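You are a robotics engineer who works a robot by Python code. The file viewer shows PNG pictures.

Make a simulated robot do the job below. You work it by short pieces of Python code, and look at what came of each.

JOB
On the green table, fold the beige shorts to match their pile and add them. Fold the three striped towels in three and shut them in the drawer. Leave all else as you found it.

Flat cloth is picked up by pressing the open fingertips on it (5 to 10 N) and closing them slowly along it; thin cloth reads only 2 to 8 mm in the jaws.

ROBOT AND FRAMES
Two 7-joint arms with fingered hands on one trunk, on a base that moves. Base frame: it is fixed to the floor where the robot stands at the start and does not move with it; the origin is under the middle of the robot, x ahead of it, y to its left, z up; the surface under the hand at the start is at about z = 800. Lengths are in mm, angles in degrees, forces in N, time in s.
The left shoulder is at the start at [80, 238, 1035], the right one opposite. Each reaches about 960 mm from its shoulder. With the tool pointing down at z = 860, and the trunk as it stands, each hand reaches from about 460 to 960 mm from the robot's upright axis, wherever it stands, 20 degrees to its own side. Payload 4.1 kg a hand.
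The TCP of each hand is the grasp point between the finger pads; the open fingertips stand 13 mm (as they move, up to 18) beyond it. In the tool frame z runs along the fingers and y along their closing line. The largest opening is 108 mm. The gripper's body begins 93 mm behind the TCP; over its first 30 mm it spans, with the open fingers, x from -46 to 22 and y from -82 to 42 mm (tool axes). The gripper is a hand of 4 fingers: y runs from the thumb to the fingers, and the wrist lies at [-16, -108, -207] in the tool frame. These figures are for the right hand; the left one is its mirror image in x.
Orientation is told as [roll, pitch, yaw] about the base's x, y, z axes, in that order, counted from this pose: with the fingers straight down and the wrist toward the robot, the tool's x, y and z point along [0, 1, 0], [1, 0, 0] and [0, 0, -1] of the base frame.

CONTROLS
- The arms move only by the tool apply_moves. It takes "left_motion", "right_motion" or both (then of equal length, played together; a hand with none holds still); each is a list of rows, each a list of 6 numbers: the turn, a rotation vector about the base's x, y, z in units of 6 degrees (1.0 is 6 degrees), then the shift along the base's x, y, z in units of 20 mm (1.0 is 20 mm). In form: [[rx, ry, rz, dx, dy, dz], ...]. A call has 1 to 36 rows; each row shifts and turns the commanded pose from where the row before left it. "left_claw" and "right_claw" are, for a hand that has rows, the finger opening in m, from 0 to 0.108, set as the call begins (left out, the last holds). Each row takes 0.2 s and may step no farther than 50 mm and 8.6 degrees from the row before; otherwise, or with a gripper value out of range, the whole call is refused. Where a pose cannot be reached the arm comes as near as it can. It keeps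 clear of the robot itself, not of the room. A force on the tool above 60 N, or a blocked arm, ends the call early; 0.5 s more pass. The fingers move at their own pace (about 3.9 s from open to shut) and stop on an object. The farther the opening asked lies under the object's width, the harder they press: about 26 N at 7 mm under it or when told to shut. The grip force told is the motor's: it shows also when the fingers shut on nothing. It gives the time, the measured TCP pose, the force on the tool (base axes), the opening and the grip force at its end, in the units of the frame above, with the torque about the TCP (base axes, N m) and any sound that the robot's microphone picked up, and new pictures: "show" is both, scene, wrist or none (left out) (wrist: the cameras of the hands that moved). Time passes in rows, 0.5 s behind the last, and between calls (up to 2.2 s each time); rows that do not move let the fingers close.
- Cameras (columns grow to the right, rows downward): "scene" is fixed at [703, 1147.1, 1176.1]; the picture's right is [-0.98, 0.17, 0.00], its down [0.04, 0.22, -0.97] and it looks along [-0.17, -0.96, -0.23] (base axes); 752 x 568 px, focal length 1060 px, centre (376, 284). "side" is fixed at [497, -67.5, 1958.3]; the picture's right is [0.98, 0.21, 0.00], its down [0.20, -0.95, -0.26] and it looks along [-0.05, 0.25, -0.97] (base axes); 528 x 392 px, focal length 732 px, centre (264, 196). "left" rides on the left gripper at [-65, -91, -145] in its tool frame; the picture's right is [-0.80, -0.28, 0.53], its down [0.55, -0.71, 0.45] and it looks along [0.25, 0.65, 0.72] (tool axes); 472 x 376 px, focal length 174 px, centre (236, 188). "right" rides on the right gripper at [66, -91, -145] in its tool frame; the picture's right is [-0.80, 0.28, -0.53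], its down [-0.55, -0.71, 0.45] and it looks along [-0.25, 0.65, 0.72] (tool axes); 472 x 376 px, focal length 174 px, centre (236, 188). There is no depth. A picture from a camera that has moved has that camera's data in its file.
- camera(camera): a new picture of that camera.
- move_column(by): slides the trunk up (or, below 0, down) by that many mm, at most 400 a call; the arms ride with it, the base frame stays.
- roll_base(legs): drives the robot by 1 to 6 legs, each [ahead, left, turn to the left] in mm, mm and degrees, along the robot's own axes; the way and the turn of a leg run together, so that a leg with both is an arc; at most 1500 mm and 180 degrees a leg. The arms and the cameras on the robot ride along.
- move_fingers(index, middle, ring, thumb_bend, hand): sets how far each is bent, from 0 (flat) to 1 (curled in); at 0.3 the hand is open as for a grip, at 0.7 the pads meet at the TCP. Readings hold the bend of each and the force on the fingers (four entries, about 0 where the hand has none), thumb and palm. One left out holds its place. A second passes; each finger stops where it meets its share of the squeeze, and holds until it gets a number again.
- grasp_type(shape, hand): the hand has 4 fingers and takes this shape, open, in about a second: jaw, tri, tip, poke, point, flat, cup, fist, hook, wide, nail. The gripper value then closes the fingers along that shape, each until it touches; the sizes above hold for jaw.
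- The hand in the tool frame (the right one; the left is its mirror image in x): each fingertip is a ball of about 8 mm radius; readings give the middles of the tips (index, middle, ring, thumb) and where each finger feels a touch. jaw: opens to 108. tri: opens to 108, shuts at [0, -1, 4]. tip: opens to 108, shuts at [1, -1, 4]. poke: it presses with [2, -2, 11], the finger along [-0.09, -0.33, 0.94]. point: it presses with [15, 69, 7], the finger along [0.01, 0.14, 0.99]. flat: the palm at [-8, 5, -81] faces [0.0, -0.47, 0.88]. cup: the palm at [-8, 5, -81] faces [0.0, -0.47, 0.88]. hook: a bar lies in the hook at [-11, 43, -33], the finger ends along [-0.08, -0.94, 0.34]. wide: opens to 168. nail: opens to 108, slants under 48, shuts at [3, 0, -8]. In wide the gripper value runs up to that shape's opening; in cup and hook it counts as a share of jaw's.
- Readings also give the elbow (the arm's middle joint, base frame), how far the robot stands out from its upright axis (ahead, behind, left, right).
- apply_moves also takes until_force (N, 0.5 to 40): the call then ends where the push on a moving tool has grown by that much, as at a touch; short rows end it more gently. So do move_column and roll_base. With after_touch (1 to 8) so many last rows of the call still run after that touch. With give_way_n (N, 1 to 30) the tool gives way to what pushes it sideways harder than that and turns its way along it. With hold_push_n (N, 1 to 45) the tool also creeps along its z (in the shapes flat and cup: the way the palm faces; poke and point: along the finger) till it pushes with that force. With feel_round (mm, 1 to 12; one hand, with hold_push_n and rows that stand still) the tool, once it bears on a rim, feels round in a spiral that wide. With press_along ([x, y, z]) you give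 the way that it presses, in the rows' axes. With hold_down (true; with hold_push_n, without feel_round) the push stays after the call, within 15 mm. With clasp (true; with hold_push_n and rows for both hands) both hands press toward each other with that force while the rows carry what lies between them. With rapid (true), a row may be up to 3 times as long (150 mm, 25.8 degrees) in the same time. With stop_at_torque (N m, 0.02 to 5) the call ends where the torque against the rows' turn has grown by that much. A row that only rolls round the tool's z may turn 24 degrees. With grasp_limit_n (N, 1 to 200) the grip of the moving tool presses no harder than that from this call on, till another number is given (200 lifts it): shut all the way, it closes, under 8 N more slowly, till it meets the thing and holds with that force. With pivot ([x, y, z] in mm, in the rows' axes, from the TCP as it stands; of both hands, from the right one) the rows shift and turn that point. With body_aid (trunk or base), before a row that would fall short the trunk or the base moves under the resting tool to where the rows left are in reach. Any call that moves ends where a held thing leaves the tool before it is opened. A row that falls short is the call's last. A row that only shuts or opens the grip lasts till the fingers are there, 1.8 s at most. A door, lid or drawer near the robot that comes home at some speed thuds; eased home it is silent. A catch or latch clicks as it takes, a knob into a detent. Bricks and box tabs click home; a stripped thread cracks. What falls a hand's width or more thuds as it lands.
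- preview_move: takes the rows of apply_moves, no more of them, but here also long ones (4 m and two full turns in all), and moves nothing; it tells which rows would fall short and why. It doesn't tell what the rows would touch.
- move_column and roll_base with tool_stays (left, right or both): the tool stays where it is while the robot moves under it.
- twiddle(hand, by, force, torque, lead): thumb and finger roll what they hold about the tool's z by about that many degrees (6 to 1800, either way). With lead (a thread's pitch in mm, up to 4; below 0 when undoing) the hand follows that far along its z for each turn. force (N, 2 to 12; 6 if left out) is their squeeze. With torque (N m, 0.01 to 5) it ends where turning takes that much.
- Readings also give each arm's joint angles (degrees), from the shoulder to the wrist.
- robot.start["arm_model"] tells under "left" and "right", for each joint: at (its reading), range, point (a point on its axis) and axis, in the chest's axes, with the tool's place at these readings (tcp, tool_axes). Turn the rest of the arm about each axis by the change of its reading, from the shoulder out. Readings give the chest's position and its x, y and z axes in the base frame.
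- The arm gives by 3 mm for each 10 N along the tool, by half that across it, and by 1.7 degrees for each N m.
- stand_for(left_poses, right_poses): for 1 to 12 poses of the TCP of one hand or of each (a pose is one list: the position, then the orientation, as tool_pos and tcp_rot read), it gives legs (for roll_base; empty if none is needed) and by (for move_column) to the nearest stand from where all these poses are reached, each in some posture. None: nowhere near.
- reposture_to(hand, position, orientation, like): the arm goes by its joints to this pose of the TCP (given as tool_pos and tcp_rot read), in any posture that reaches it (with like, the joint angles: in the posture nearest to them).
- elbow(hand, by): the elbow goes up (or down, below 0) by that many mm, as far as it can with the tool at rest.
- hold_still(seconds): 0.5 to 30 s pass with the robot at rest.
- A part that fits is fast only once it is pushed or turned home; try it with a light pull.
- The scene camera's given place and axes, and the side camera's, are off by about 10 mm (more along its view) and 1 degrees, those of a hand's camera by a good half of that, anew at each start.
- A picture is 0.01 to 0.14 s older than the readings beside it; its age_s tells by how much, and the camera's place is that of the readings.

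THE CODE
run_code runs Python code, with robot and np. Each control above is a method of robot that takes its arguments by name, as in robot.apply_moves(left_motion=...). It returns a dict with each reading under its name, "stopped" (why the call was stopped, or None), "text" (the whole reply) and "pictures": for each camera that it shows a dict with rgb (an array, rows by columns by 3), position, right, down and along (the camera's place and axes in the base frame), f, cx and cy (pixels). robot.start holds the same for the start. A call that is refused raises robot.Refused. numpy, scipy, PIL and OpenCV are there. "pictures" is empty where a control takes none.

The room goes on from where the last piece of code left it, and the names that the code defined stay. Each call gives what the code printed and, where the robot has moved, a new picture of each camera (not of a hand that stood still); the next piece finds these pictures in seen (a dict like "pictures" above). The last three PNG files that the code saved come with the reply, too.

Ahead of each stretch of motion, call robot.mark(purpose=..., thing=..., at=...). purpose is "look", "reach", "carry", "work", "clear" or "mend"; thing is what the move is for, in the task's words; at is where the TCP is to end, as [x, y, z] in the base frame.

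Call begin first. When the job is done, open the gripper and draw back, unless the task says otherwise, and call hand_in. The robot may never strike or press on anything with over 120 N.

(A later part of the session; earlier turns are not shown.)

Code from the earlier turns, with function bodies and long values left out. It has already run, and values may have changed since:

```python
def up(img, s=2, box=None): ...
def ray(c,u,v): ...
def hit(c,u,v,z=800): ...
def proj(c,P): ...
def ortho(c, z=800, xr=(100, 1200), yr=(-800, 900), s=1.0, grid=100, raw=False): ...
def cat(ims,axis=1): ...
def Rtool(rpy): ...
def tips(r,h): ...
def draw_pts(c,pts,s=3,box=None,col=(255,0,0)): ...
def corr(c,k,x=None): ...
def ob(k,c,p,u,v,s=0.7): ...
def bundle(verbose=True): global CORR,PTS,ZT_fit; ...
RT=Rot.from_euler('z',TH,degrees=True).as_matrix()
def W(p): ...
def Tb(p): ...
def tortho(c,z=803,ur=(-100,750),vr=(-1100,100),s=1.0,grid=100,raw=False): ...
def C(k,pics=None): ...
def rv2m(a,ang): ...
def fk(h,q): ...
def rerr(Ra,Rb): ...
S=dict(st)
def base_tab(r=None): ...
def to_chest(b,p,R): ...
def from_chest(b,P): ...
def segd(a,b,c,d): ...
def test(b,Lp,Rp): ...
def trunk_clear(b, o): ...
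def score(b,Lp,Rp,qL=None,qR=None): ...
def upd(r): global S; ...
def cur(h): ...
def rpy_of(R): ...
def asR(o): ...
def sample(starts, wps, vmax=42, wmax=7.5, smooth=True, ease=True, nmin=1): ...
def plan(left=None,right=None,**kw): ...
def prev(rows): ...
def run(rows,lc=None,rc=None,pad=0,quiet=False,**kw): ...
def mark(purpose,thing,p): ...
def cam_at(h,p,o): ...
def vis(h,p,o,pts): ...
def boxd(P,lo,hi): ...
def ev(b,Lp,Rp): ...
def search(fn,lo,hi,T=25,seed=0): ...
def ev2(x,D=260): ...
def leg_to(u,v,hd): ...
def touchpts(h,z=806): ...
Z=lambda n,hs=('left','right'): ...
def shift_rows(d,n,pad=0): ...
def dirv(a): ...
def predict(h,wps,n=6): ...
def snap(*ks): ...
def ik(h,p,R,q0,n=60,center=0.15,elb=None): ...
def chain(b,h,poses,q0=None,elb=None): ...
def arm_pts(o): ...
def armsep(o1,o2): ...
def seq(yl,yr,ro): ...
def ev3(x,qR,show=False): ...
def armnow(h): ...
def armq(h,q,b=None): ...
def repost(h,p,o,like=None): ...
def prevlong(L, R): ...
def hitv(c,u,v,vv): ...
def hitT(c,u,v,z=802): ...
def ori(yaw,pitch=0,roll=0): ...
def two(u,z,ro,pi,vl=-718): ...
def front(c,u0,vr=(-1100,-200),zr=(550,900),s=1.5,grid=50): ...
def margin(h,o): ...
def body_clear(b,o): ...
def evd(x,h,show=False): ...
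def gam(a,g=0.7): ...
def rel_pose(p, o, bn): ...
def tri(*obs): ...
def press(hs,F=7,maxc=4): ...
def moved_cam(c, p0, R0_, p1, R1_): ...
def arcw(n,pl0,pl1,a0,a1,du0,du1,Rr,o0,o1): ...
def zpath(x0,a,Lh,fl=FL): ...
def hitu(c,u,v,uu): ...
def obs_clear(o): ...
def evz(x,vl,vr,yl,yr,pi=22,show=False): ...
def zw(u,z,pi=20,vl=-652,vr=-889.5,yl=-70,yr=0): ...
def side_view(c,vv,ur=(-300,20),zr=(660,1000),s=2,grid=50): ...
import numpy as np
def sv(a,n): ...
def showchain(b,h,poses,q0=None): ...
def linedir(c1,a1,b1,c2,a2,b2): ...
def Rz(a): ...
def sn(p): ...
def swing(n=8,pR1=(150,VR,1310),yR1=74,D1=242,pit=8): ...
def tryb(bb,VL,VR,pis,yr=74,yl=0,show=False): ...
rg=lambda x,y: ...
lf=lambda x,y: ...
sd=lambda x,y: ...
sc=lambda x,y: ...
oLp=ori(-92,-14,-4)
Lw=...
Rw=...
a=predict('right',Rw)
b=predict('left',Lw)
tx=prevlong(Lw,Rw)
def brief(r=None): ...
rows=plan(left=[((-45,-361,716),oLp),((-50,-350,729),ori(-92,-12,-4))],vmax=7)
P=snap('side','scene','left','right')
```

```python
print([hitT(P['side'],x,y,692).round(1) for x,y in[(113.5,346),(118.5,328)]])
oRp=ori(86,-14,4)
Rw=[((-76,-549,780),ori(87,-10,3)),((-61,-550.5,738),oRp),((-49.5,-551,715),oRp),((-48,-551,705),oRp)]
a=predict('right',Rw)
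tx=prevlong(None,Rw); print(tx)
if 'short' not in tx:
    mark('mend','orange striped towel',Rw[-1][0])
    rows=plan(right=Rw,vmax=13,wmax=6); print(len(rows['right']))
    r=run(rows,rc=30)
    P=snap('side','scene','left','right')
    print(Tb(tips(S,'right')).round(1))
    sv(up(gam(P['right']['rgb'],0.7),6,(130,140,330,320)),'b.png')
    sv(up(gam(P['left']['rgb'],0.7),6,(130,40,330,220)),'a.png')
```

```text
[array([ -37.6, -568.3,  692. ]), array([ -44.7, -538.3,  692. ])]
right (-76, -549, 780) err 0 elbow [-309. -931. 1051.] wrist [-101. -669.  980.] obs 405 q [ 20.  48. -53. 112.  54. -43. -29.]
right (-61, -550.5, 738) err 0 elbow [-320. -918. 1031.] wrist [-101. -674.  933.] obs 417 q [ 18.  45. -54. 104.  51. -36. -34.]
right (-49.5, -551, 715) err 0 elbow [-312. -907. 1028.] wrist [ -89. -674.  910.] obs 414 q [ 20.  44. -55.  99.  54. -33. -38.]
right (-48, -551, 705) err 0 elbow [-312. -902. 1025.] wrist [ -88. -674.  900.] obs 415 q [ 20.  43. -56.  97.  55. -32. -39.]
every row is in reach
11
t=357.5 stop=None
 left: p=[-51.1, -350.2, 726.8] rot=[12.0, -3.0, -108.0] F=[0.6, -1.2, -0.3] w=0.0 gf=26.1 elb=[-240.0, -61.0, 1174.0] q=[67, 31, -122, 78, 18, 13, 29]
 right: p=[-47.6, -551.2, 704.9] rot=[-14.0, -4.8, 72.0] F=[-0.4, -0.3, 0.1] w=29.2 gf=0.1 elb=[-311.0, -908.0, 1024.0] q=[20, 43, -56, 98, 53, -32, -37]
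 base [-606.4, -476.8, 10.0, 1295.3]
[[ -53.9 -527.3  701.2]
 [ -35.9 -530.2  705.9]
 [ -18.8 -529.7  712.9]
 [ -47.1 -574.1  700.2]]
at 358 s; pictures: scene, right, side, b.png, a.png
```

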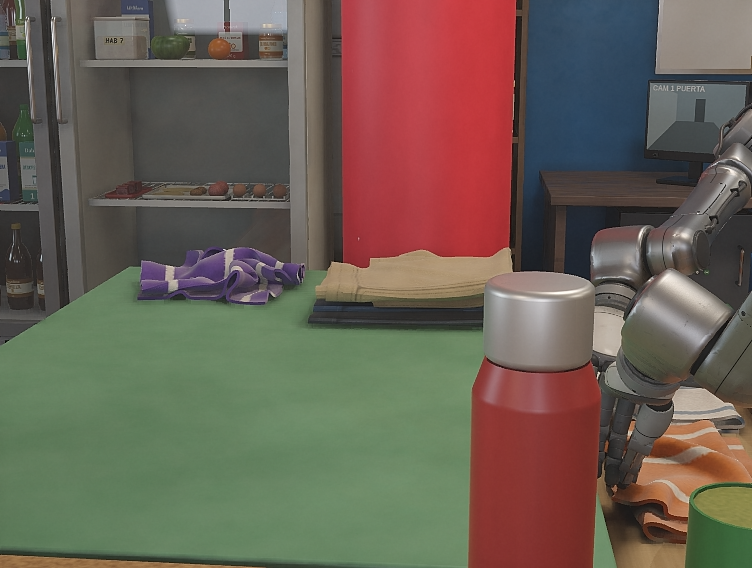

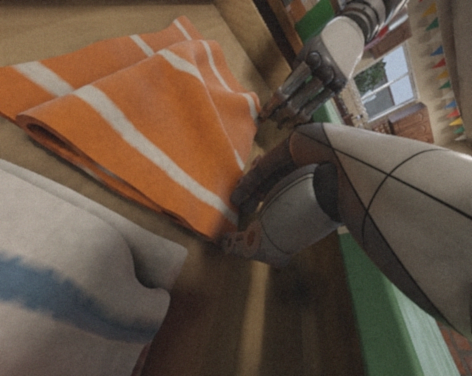

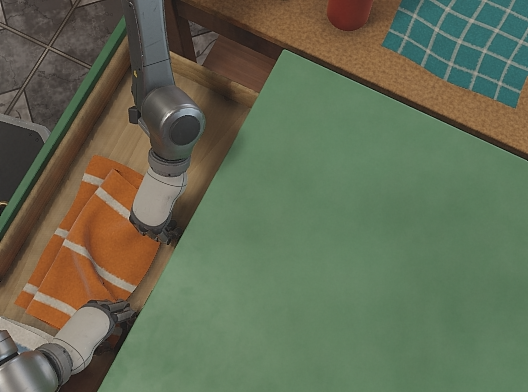

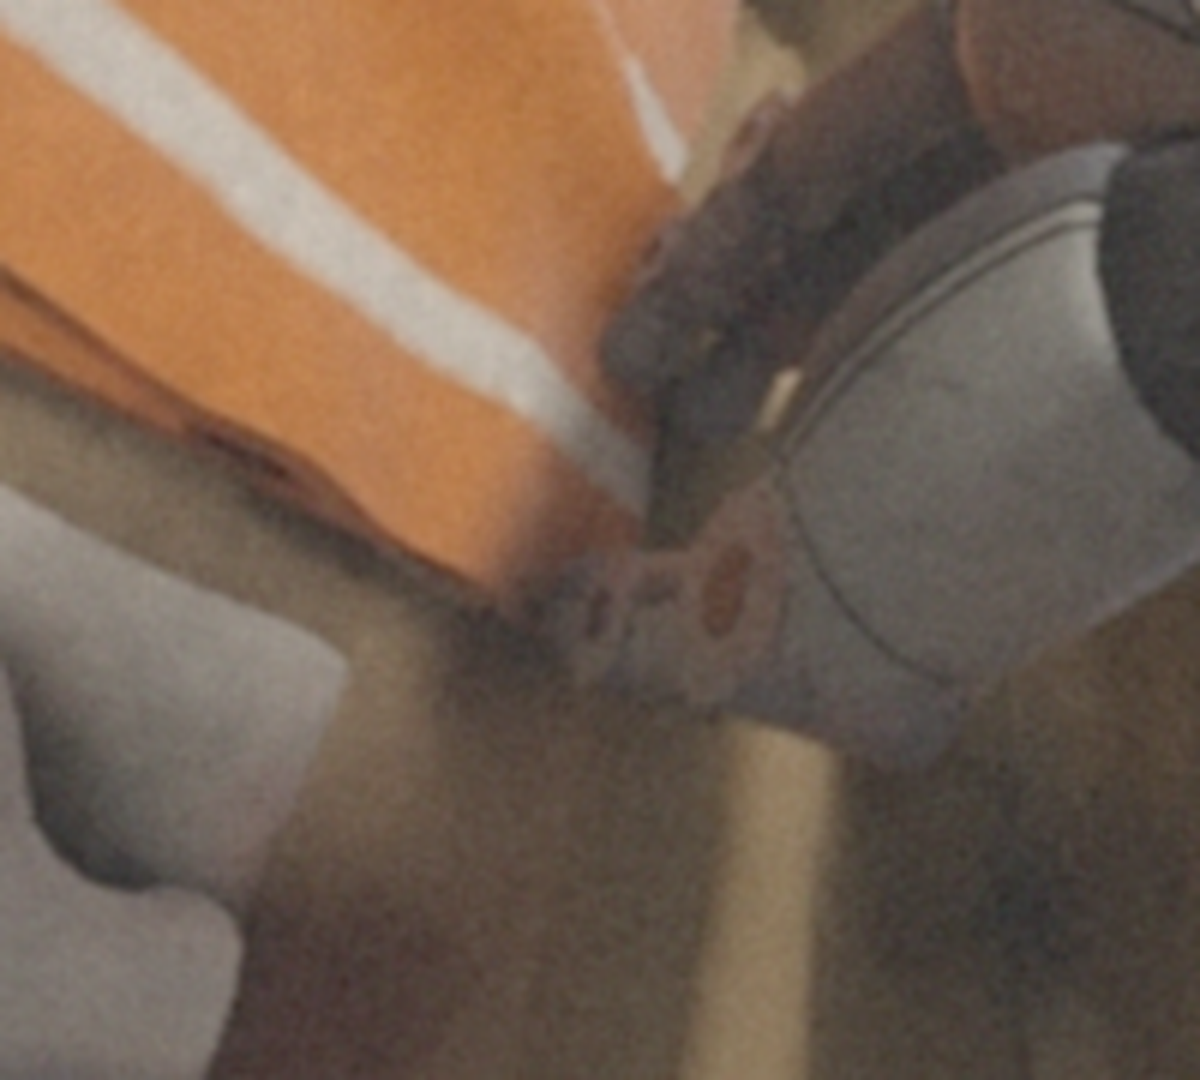

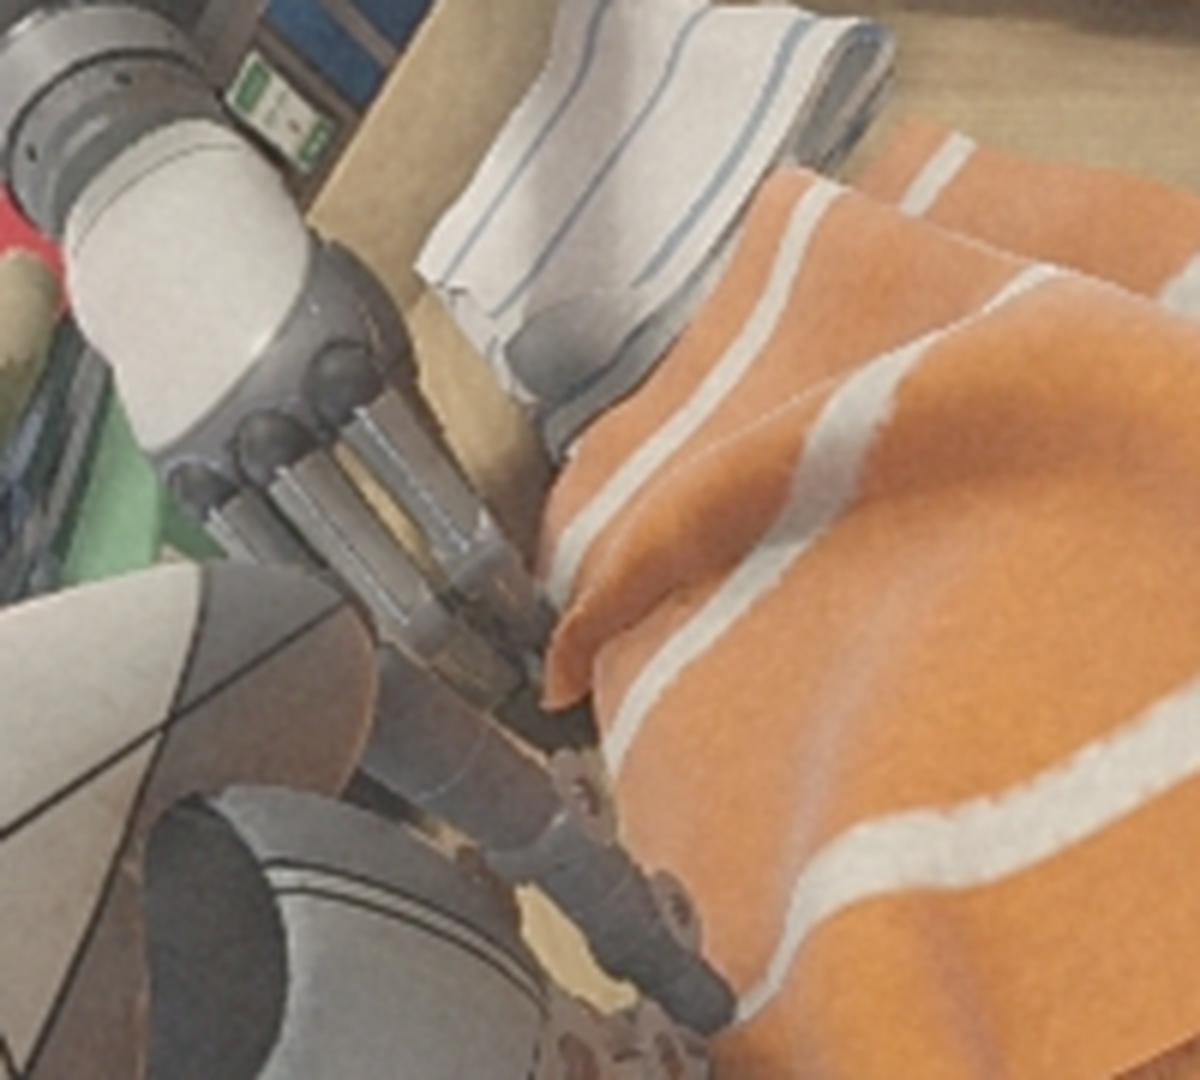

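```python
print([hitT(P['right'],130+x/6,140+y/6,691).round(1) for x,y in[(655,440),(647,540),(500,610)]])
press(('right',),F=6,maxc=3)
print(Tb(tips(S,'right')).round(1))
r=run(Z(8,('right',)),rc=0,hold_push_n=6)
print(Tb(tips(S,'right')).round(1))
P=snap('right'); im1=up(gam(P['right']['rgb'],0.7),5,(130,140,330,320))
rows=plan(right=[((-48,-551,716),oRp),((-52,-550,729),ori(87,-12,4))],vmax=7)
r=run(rows)
P=snap('side','scene','left','right')
sv(cat([im1,up(gam(P['right']['rgb'],0.7),5,(130,140,330,320))]),'b.png')
sv(up(gam(P['left']['rgb'],0.7),6,(130,40,330,220)),'a.png')
```

```text
[array([ -36.8, -534.4,  691. ]), array([ -33.4, -554. ,  691. ]), array([ -59.3, -580.7,  691. ])]
press [np.float64(702.0)] [5.5]
[[ -53.2 -526.5  698.2]
 [ -35.2 -529.4  703. ]
 [ -18.1 -528.9  710. ]
 [ -46.3 -573.3  697.3]]
t=362.7 stop=None
 left: p=[-51.4, -350.2, 727.1] rot=[12.0, -3.0, -108.1] F=[0.6, -1.5, -0.3] w=0.0 gf=26.3 elb=[-239.0, -62.0, 1174.0] q=[67, 31, -122, 78, 18, 13, 29]
 right: p=[-46.5, -549.7, 703.0] rot=[-14.0, -5.0, 71.9] F=[-0.9, 0.2, 6.9] w=0.0 gf=26.6 elb=[-310.0, -905.0, 1024.0] q=[20, 43, -56, 98, 53, -31, -37]
 base [-606.4, -476.8, 10.0, 1295.3]
[[ -54.7 -545.   695.9]
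 [ -38.1 -544.3  699.9]
 [ -19.5 -551.5  709. ]
 [ -47.  -557.6  696.9]]
t=364.4 stop=None
 left: p=[-51.0, -350.2, 726.8] rot=[12.0, -3.0, -108.0] F=[0.9, -1.6, -0.3] w=0.0 gf=26.2 elb=[-240.0, -61.0, 1174.0] q=[67, 31, -122, 78, 18, 13, 29]
 right: p=[-52.3, -551.1, 726.3] rot=[-11.7, -4.6, 72.7] F=[0.8, 0.4, -0.8] w=0.0 gf=25.9 elb=[-302.0, -916.0, 1038.0] q=[21, 45, -56, 102, 56, -35, -36]
 base [-606.4, -476.8, 10.0, 1295.2]
at 364 s; pictures: scene, right, side, a.png
```

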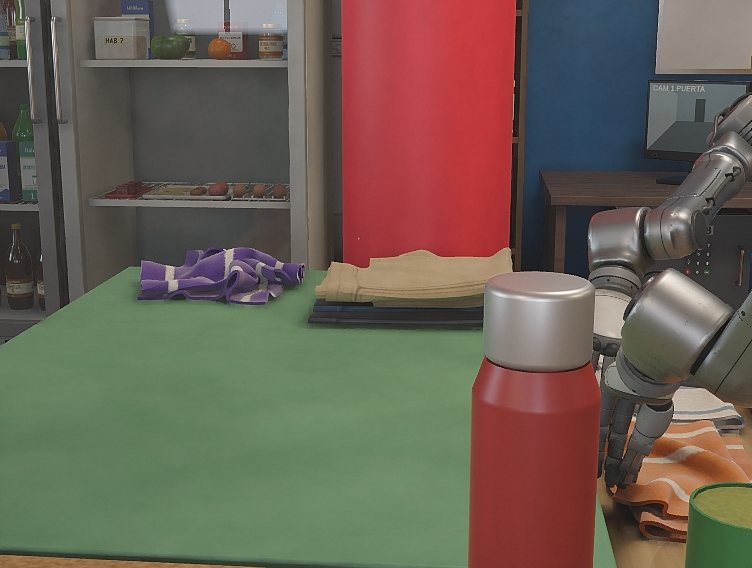

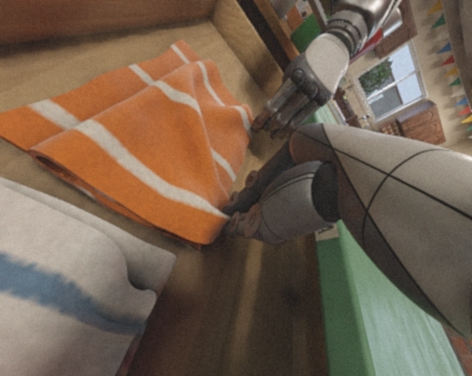

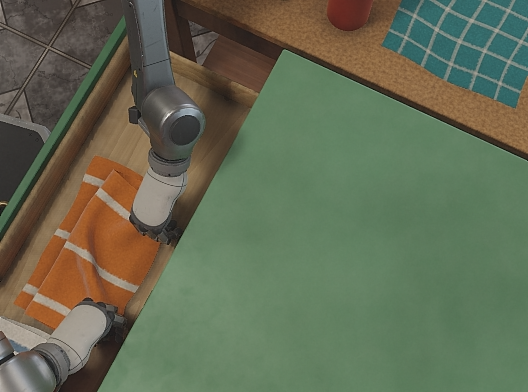

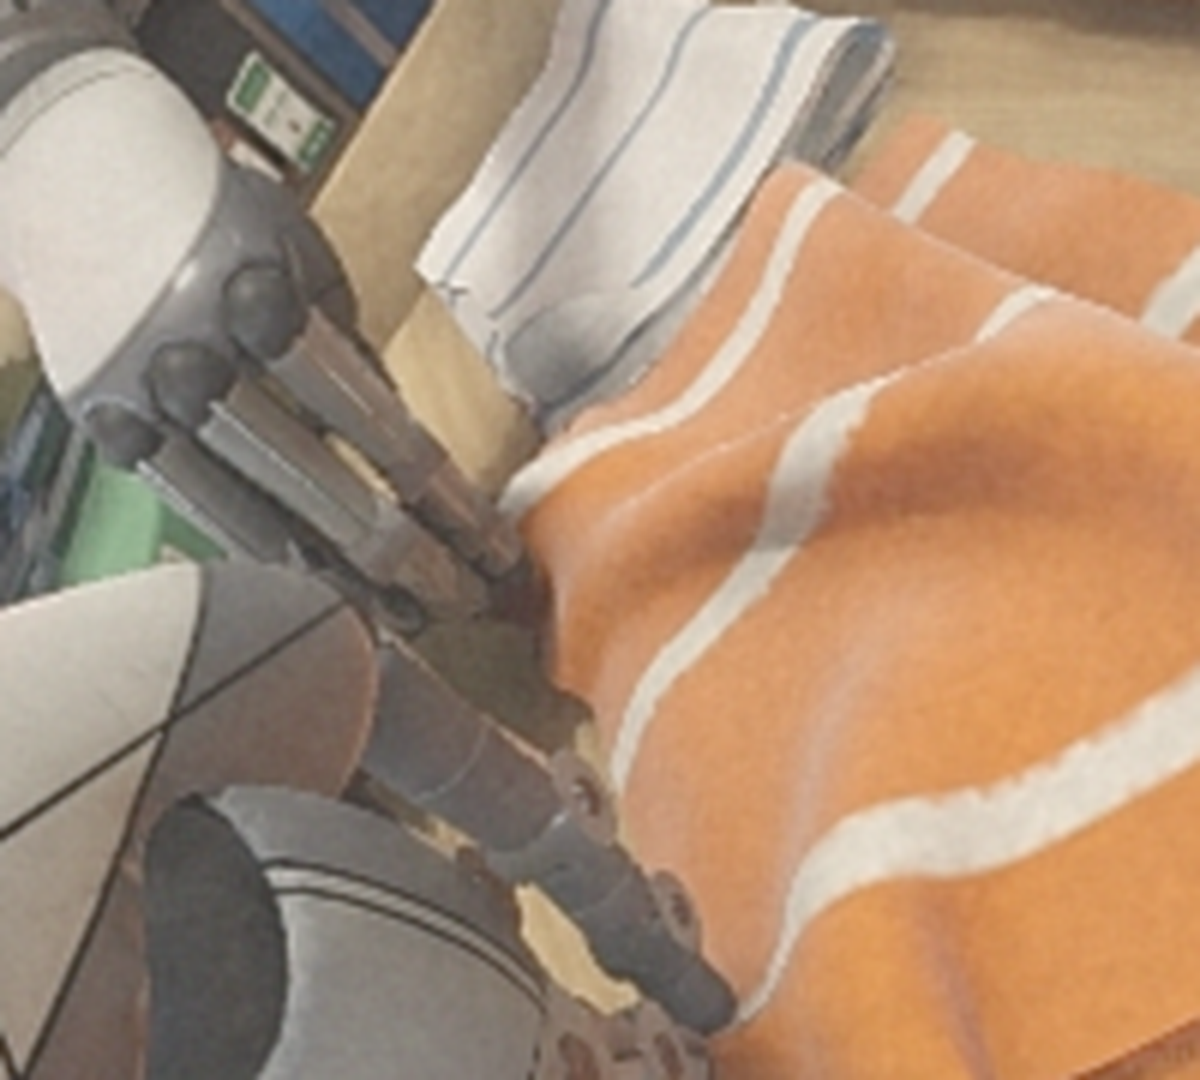

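```python
VL,VR=-322.5,-540.5
Lw=[((-62,-338,752),ori(-90,-10,-2)),((-90,VL-3,785),ori(-88,-6)),((-145,VL,826),ori(-86,-1)),((-196,VL,850),ori(-84,4)),((-233,VL,858),ori(-82,8))]
Rw=[((-62,-547,752),ori(87,-10,2)),((-90,VR-2,785),ori(86,-6)),((-145,VR,826),ori(85,-1)),((-196,VR,850),ori(84,4)),((-233,VR,858),ori(82,8))]
a=predict('right',Rw); b=predict('left',Lw); print([round(armsep(x,y)) for x,y in zip(a,b)])
tx=prevlong(Lw,Rw); print(tx)
if 'short' not in tx:
    mark('mend','orange striped towel',Lw[-1][0])
    rows=plan(left=Lw,right=Rw,vmax=15,wmax=4); print(len(rows['right']))
    r=run(rows)
    P=snap('side','scene','left','right')
    sv(up(gam(P['scene']['rgb'],0.8),4,(540,240,752,560)),'a.png')
    sv(tortho(P['side'],695,(-300,0),(-680,-220),2.2,50),'b.png')
    sv(cat([up(gam(P['left']['rgb'],0.7),2),up(gam(P['right']['rgb'],0.7),2)]),'c.png')
```

```text
right (-62, -547, 752) err 0 elbow [-299. -917. 1045.] wrist [ -87. -663.  954.] obs 404 q [ 22.  46. -56. 106.  55. -40. -31.]
right (-90, -542.5, 785) err 0 elbow [-300. -925. 1052.] wrist [-103. -652.  992.] obs 404 q [ 22.  48. -54. 113.  53. -48. -22.]
right (-145, -540.5, 826) err 0 elbow [-313. -945. 1062.] wrist [-142. -650. 1033.] obs 408 q [ 20.  51. -53. 125.  52. -54. -13.]
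right (-196, -540.5, 850) err 0 elbow [-325. -958. 1067.] wrist [-177. -650. 1056.] obs 414 q [ 18.  53. -53. 133.  52. -57.  -6.]
right (-233, -540.5, 858) err 0 elbow [-338. -965. 1066.] wrist [-203. -650. 1063.] obs 423 q [ 15.  54. -53. 137.  51. -59.   0.]
left (-62, -338, 752) err 0 elbow [-239.  -47. 1199.] wrist [ -81. -223.  955.] obs 226 q [  70.   34. -123.   82.   15.   11.   36.]
left (-90, -325.5, 785) err 0 elbow [-237.  -31. 1240.] wrist [ -99. -217.  992.] obs 240 q [  75.   38. -126.   91.   13.    8.   43.]
left (-145, -322.5, 826) err 0 elbow [-246.   -8. 1281.] wrist [-140. -213. 1033.] obs 265 q [  80.   43. -129.  104.   11.    4.   49.]
left (-196, -322.5, 850) err 0 elbow [-254.    5. 1304.] wrist [-177. -213. 1056.] obs 275 q [  83.   47. -131.  114.   12.    1.   53.]
left (-233, -322.5, 858) err 0 elbow [-260.   13. 1309.] wrist [-203. -213. 1063.] obs 279 q [  83.   48. -133.  119.   13.   -2.   54.]
[325, 326, 327, 327, 327]
every row is in reach
17
t=368.3 stop=None
 left: p=[-232.4, -322.1, 858.2] rot=[-7.9, 0.8, -97.2] F=[2.1, -2.5, 0.4] w=0.0 gf=25.6 elb=[-264.0, 18.0, 1307.0] q=[83, 50, -132, 122, 20, -4, 46]
 right: p=[-232.7, -540.0, 858.3] rot=[8.0, 1.4, 67.1] F=[1.0, -0.8, -0.3] w=0.0 gf=26.6 elb=[-338.0, -965.0, 1060.0] q=[15, 53, -53, 138, 49, -61, 0]
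 base [-606.4, -476.8, 10.0, 1295.2]
at 369 s; pictures: scene, right, left, side, a.png, b.png, c.png
```

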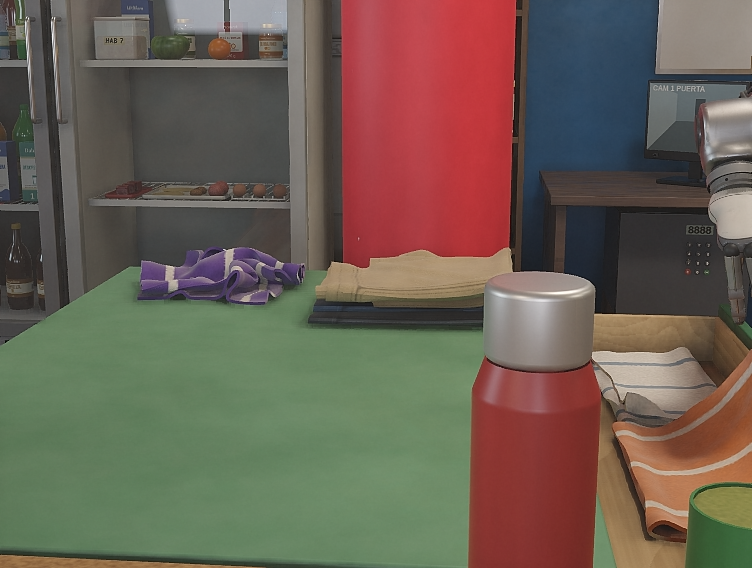

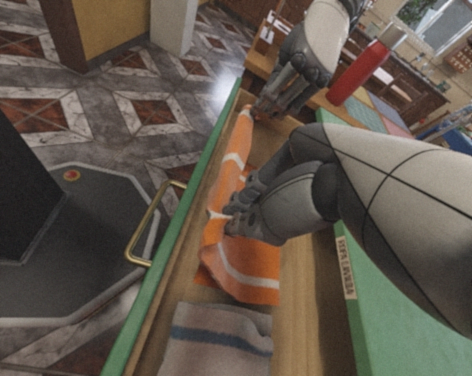

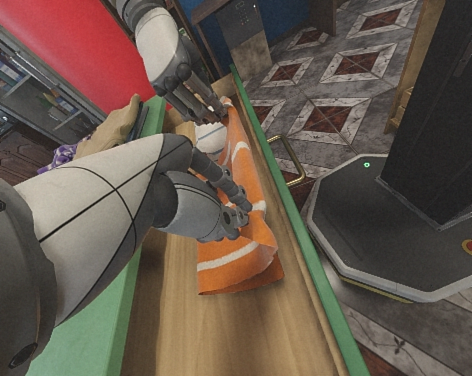

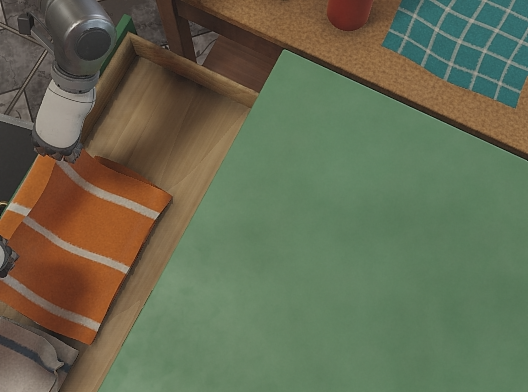

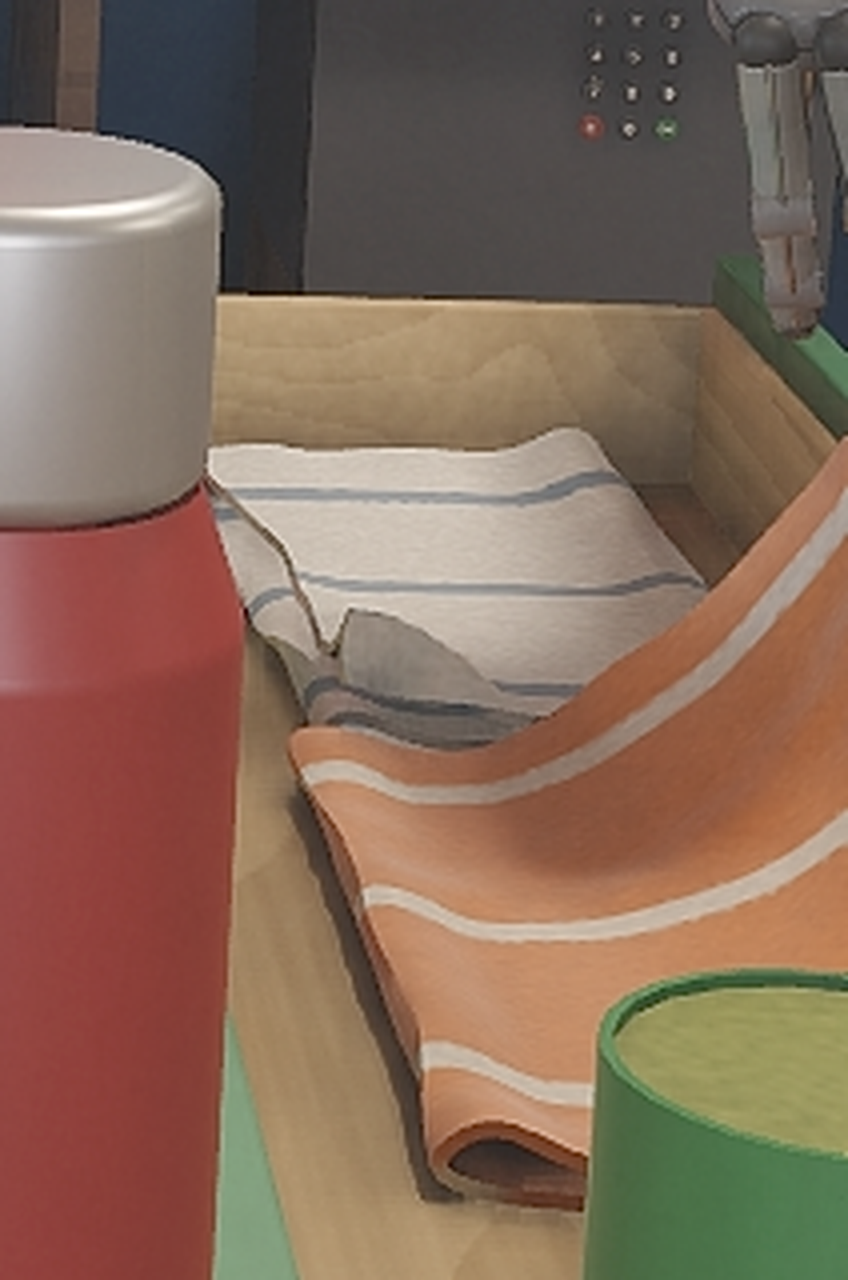

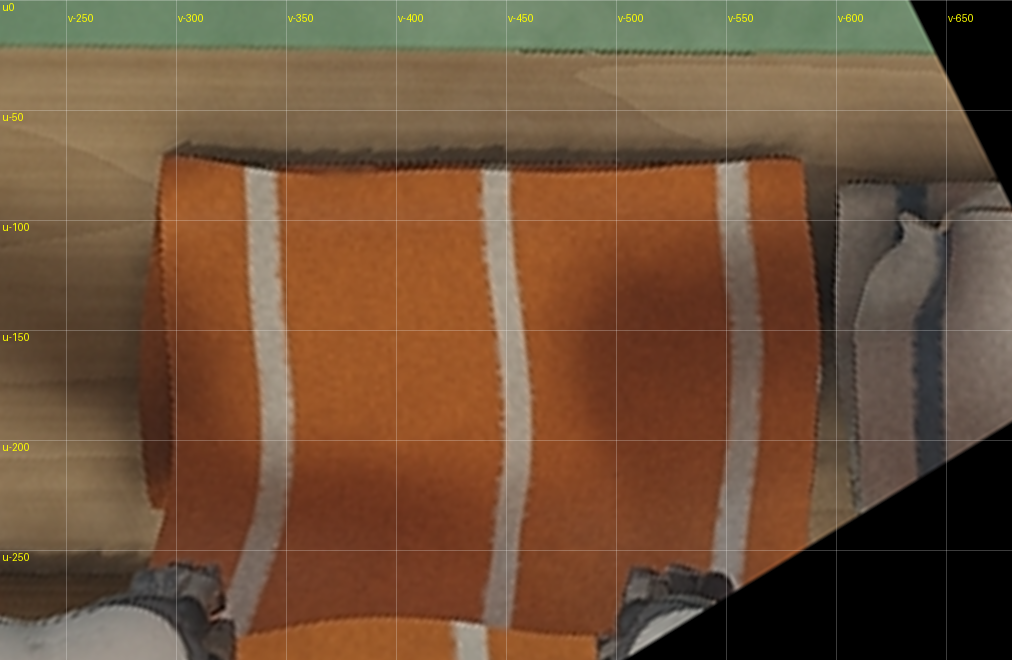

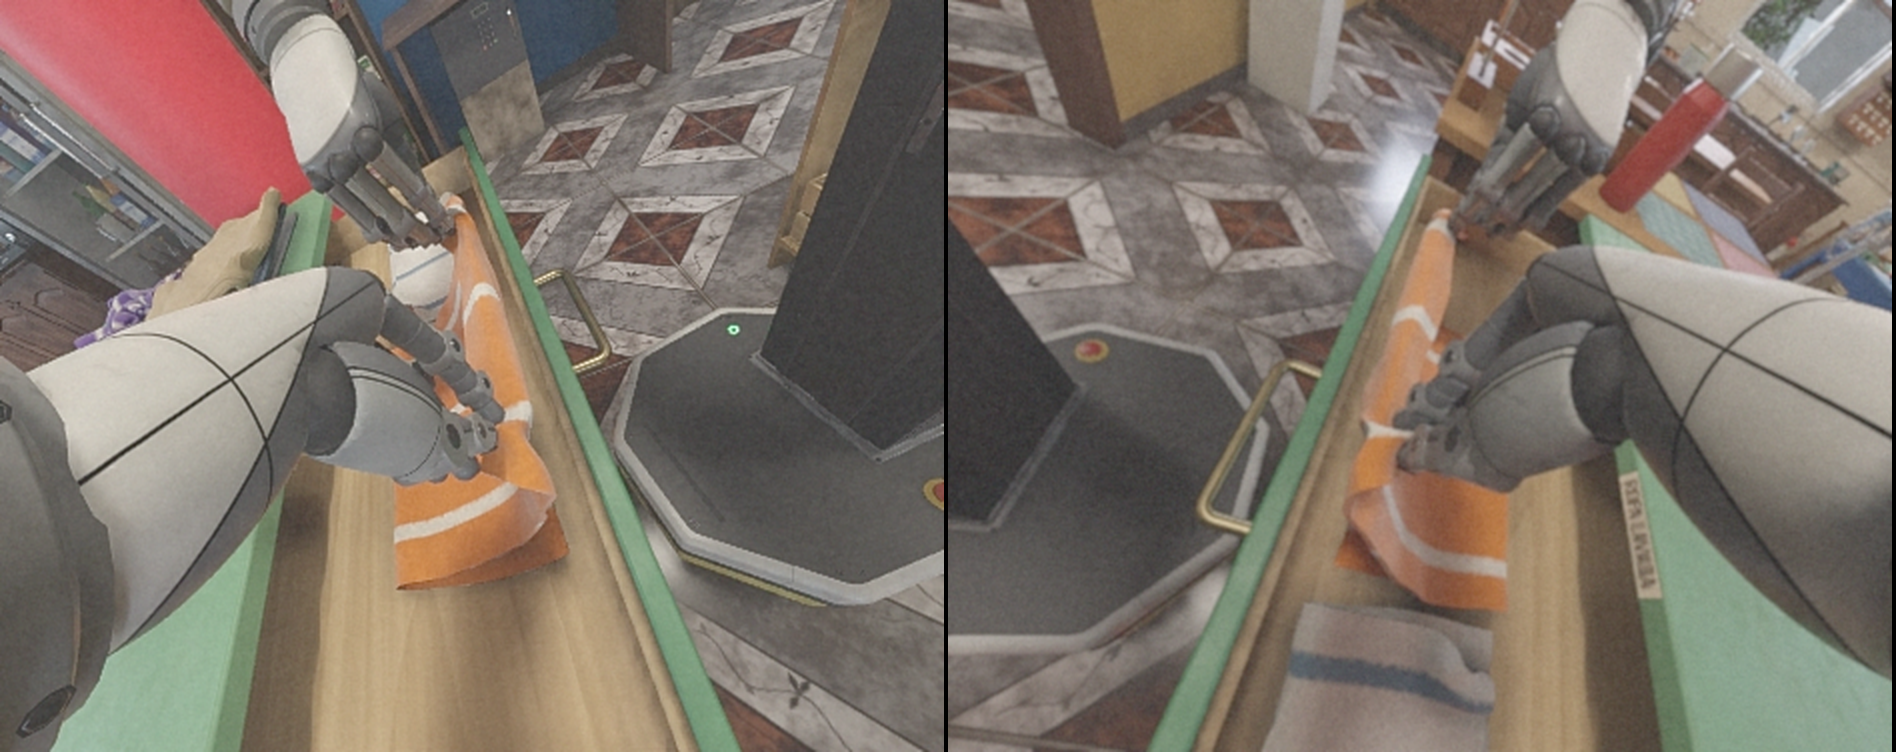

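```python
pr=[(292,748),(310,730),(360,730),(440,752),(500,742),(560,705),(650,635),(760,530),(848,435)]
q=np.array([hitv(P['scene'],540+x/4,240+y/4,-588) for x,y in pr]); print(q[:,[0,2]].round()); print(np.linalg.norm(np.diff(q,axis=0),axis=1).sum())
pr=[(365,897),(420,905),(490,932),(580,928),(680,905),(770,870),(848,825)]
q=np.array([hitv(P['scene'],540+x/4,240+y/4,-445) for x,y in pr]); print(q[:,[0,2]].round()); print(np.linalg.norm(np.diff(q,axis=0),axis=1).sum())
print('mid stripe top',tri((P['left'],485/2,290/2),(P['right'],(1412-948)/2,315/2),(P['side'],20,210)))
print('bottom edge',hitT(P['left'],568/2,552/2,689).round(),hitT(P['right'],(1340-948)/2,565/2,689).round())
print('far fold',hitT(P['left'],398/2,588/2,700).round(),hitT(P['right'],(1505-948)/2,607/2,700).round())
```

```text
[[ -72.  699.]
 [ -77.  705.]
 [ -92.  706.]
 [-117.  699.]
 [-136.  703.]
 [-153.  716.]
 [-179.  740.]
 [-210.  775.]
 [-234.  806.]]
210.9811426607772
[[ -74.  707.]
 [ -90.  705.]
 [-109.  698.]
 [-134.  700.]
 [-161.  708.]
 [-185.  719.]
 [-205.  733.]]
140.11508603619706
mid stripe top (array([-250.6, -446.9,  838.9]), [7.6, 2.3, 9.3])
bottom edge [-233. -291.  689.] [-222. -584.  689.]
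far fold [ -74. -297.  700.] [ -71. -583.  700.]
at 369 s; pictures: none, as the robot has not moved
```

```python
Lw=[((-232,VL,839),ori(-82,8)),((-166,VL+1,786),ori(-85,5)),((-90,VL+3,733),ori(-88,1))]
Rw=[((-230,VR,844),ori(82,8)),((-164,VR,788),ori(85,5)),((-90,VR+1,733),ori(88,1))]
tx=prevlong(Lw,Rw); print(tx)
if 'short' not in tx:
    mark('mend','orange striped towel',Lw[-1][0])
    rows=plan(left=Lw,right=Rw,vmax=14,wmax=4); print(len(rows['right']))
    r=run(rows)
    P=snap('side','scene','left','right')
    sv(up(gam(P['scene']['rgb'],0.8),5,(560,340,752,568)),'a.png')
    sv(tortho(P['side'],700,(-300,0),(-680,-220),2.2,50),'b.png')
    sv(cat([up(gam(P['left']['rgb'],0.7),2),up(gam(P['right']['rgb'],0.7),2)]),'c.png')
```

```text
every row is in reach
17
t=373.5 stop=None
 left: p=[-90.8, -319.6, 732.9] rot=[-0.9, 0.0, -103.2] F=[-1.8, -0.6, 2.1] w=0.0 gf=26.6 elb=[-221.0, -70.0, 1217.0] q=[75, 31, -134, 82, 24, 17, 40]
 right: p=[-89.6, -540.2, 732.7] rot=[1.1, -0.1, 72.5] F=[0.4, 0.1, 0.5] w=0.0 gf=26.0 elb=[-283.0, -906.0, 1044.0] q=[25, 44, -57, 103, 64, -46, -30]
 base [-606.4, -476.8, 10.0, 1295.6]
at 374 s; pictures: scene, right, left, side, a.png, b.png, c.png
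```

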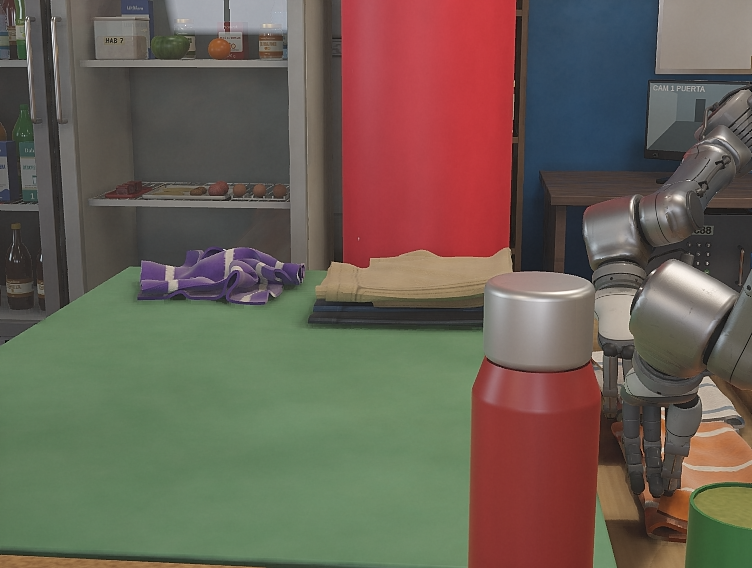

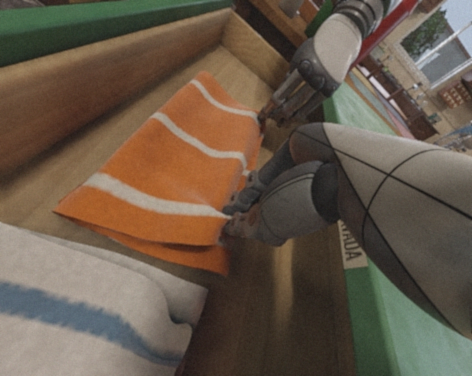

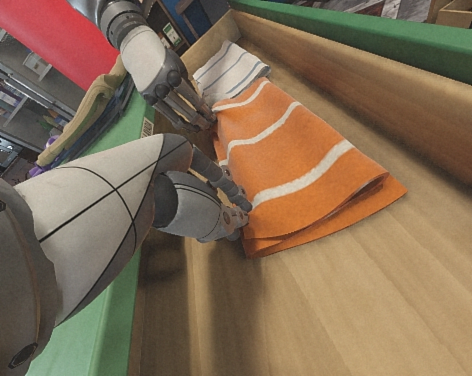

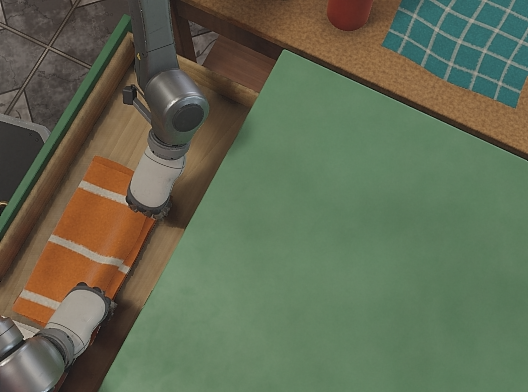

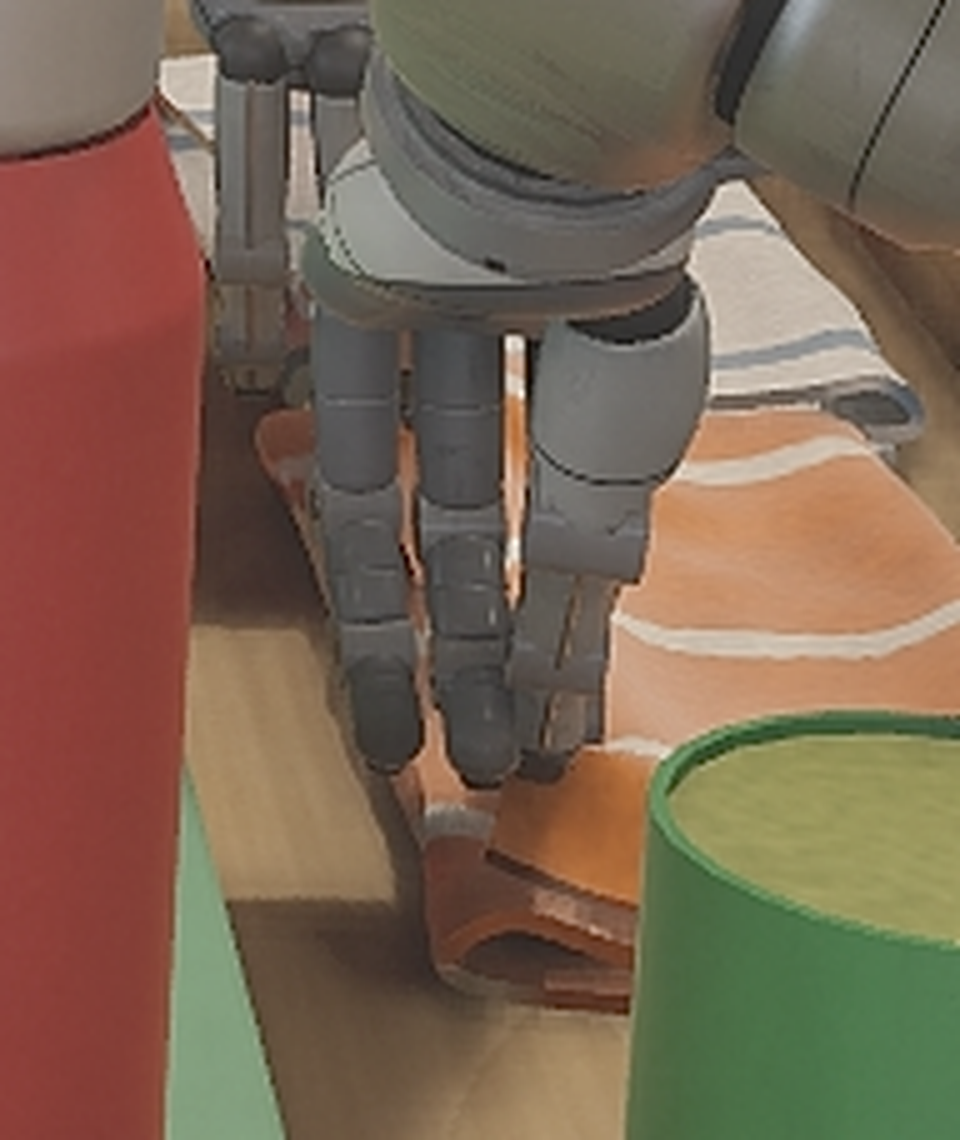

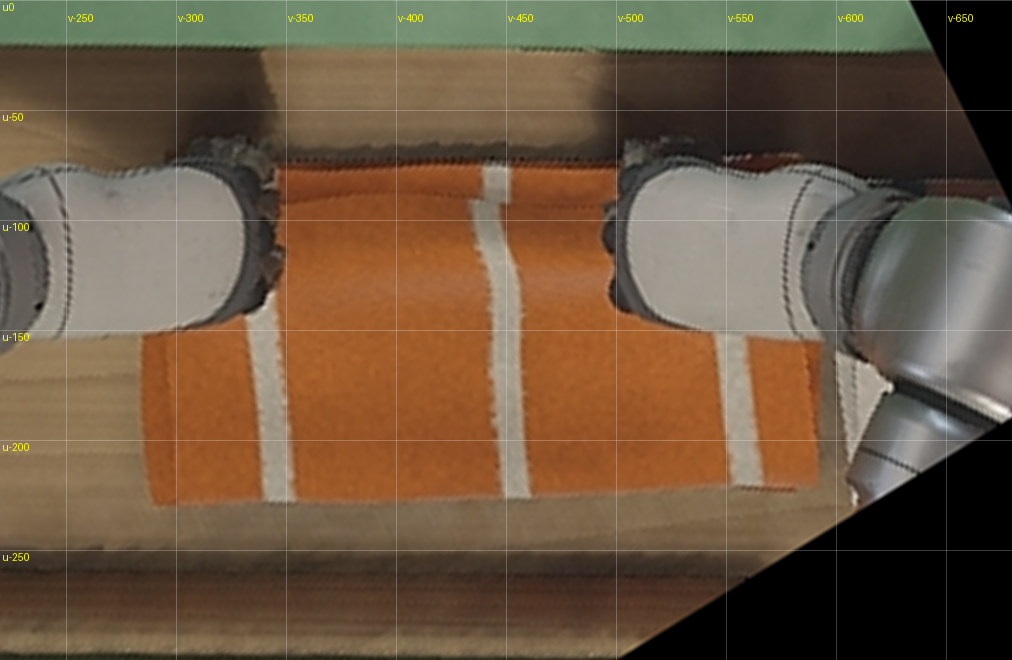

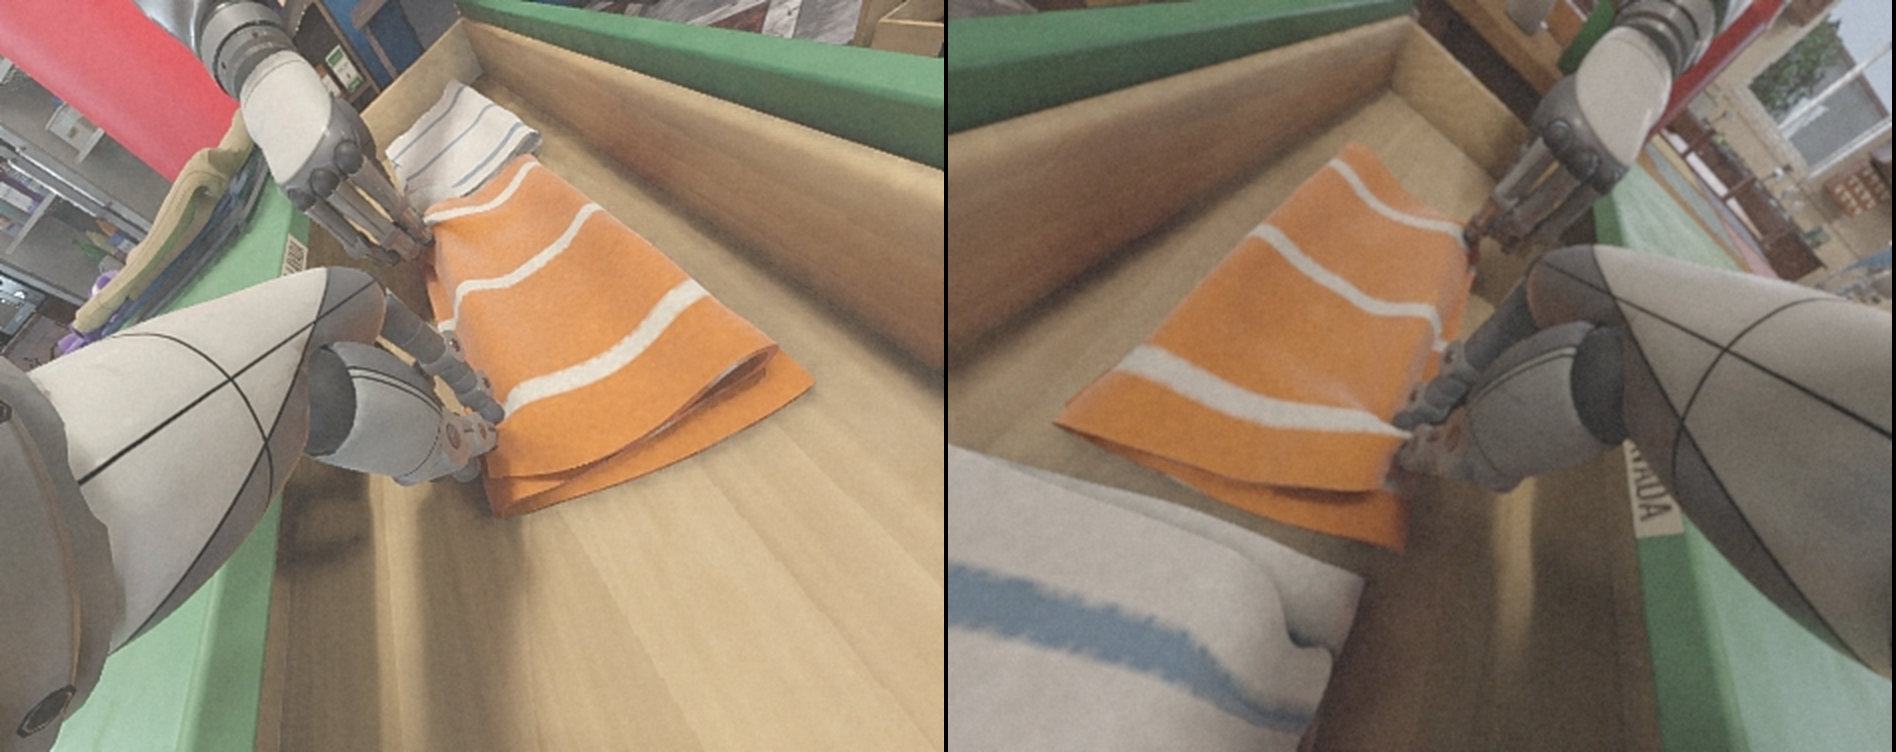

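```python
mark('mend','orange striped towel',(-85,-307,710))
rows=plan(left=[((-87,-319.5,721),ori(-88,1)),((-85,-323,712),ori(-88,1))],right=[((-87,-541,721),ori(88,1)),((-85,-538,712),ori(88,1))],vmax=6,wmax=3)
r=run(rows,quiet=True)
press(('left','right'),F=3.5,maxc=1)
rl=np.zeros((8,6)); rl[1:7,3:]=RT@np.array([0,15/6,0])/20
rr=np.zeros((8,6)); rr[1:7,3:]=RT@np.array([0,-19/6,0])/20
r=run({'left':rl,'right':rr},lc=34,rc=34,hold_push_n=3.5)
P=snap('right','left'); im1=cat([up(gam(P['left']['rgb'],0.7),5,(170,150,350,290)),up(gam(P['right']['rgb'],0.7),5,(150,150,330,290))])
mark('clear','orange striped towel',(-88,-305,742))
pl,_=cur('left'); pr_,_=cur('right')
rows=plan(left=[(pl+[-2,2,32],None)],right=[(pr_+[-2,-2,32],None)],vmax=9)
r=run(rows)
P=snap('side','scene','left','right')
sv(cat([im1,cat([up(gam(P['left']['rgb'],0.7),5,(170,150,350,290)),up(gam(P['right']['rgb'],0.7),5,(150,150,330,290))])],0),'b.png')
sv(up(gam(P['scene']['rgb'],0.8),5,(560,340,752,568)),'a.png')
```

```text
press [np.float64(712.4), np.float64(711.0)] [4.0, 2.2]
t=379.2 stop=None
 left: p=[-84.6, -308.5, 711.1] rot=[-1.0, -0.1, -103.2] F=[-1.9, -3.1, 2.7] w=33.2 gf=0.0 elb=[-224.0, -76.0, 1198.0] q=[72, 29, -135, 76, 24, 21, 39]
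 right: p=[-84.6, -555.5, 706.6] rot=[0.7, -0.5, 73.0] F=[2.7, 2.5, 3.2] w=18.8 gf=0.6 elb=[-285.0, -905.0, 1041.0] q=[24, 44, -58, 99, 67, -43, -37]
 base [-606.4, -476.8, 10.0, 1295.7]
t=380.7 stop=None
 left: p=[-87.0, -306.2, 743.1] rot=[-0.9, 0.0, -103.2] F=[0.7, -0.3, -0.4] w=33.8 gf=0.2 elb=[-222.0, -62.0, 1228.0] q=[76, 32, -134, 82, 23, 19, 40]
 right: p=[-86.4, -559.7, 736.3] rot=[0.7, 0.0, 73.0] F=[0.1, -0.1, -0.8] w=32.4 gf=0.1 elb=[-284.0, -919.0, 1054.0] q=[24, 47, -57, 104, 66, -46, -33]
 base [-606.4, -476.8, 10.0, 1295.6]
at 381 s; pictures: scene, right, left, side, b.png, a.png
```

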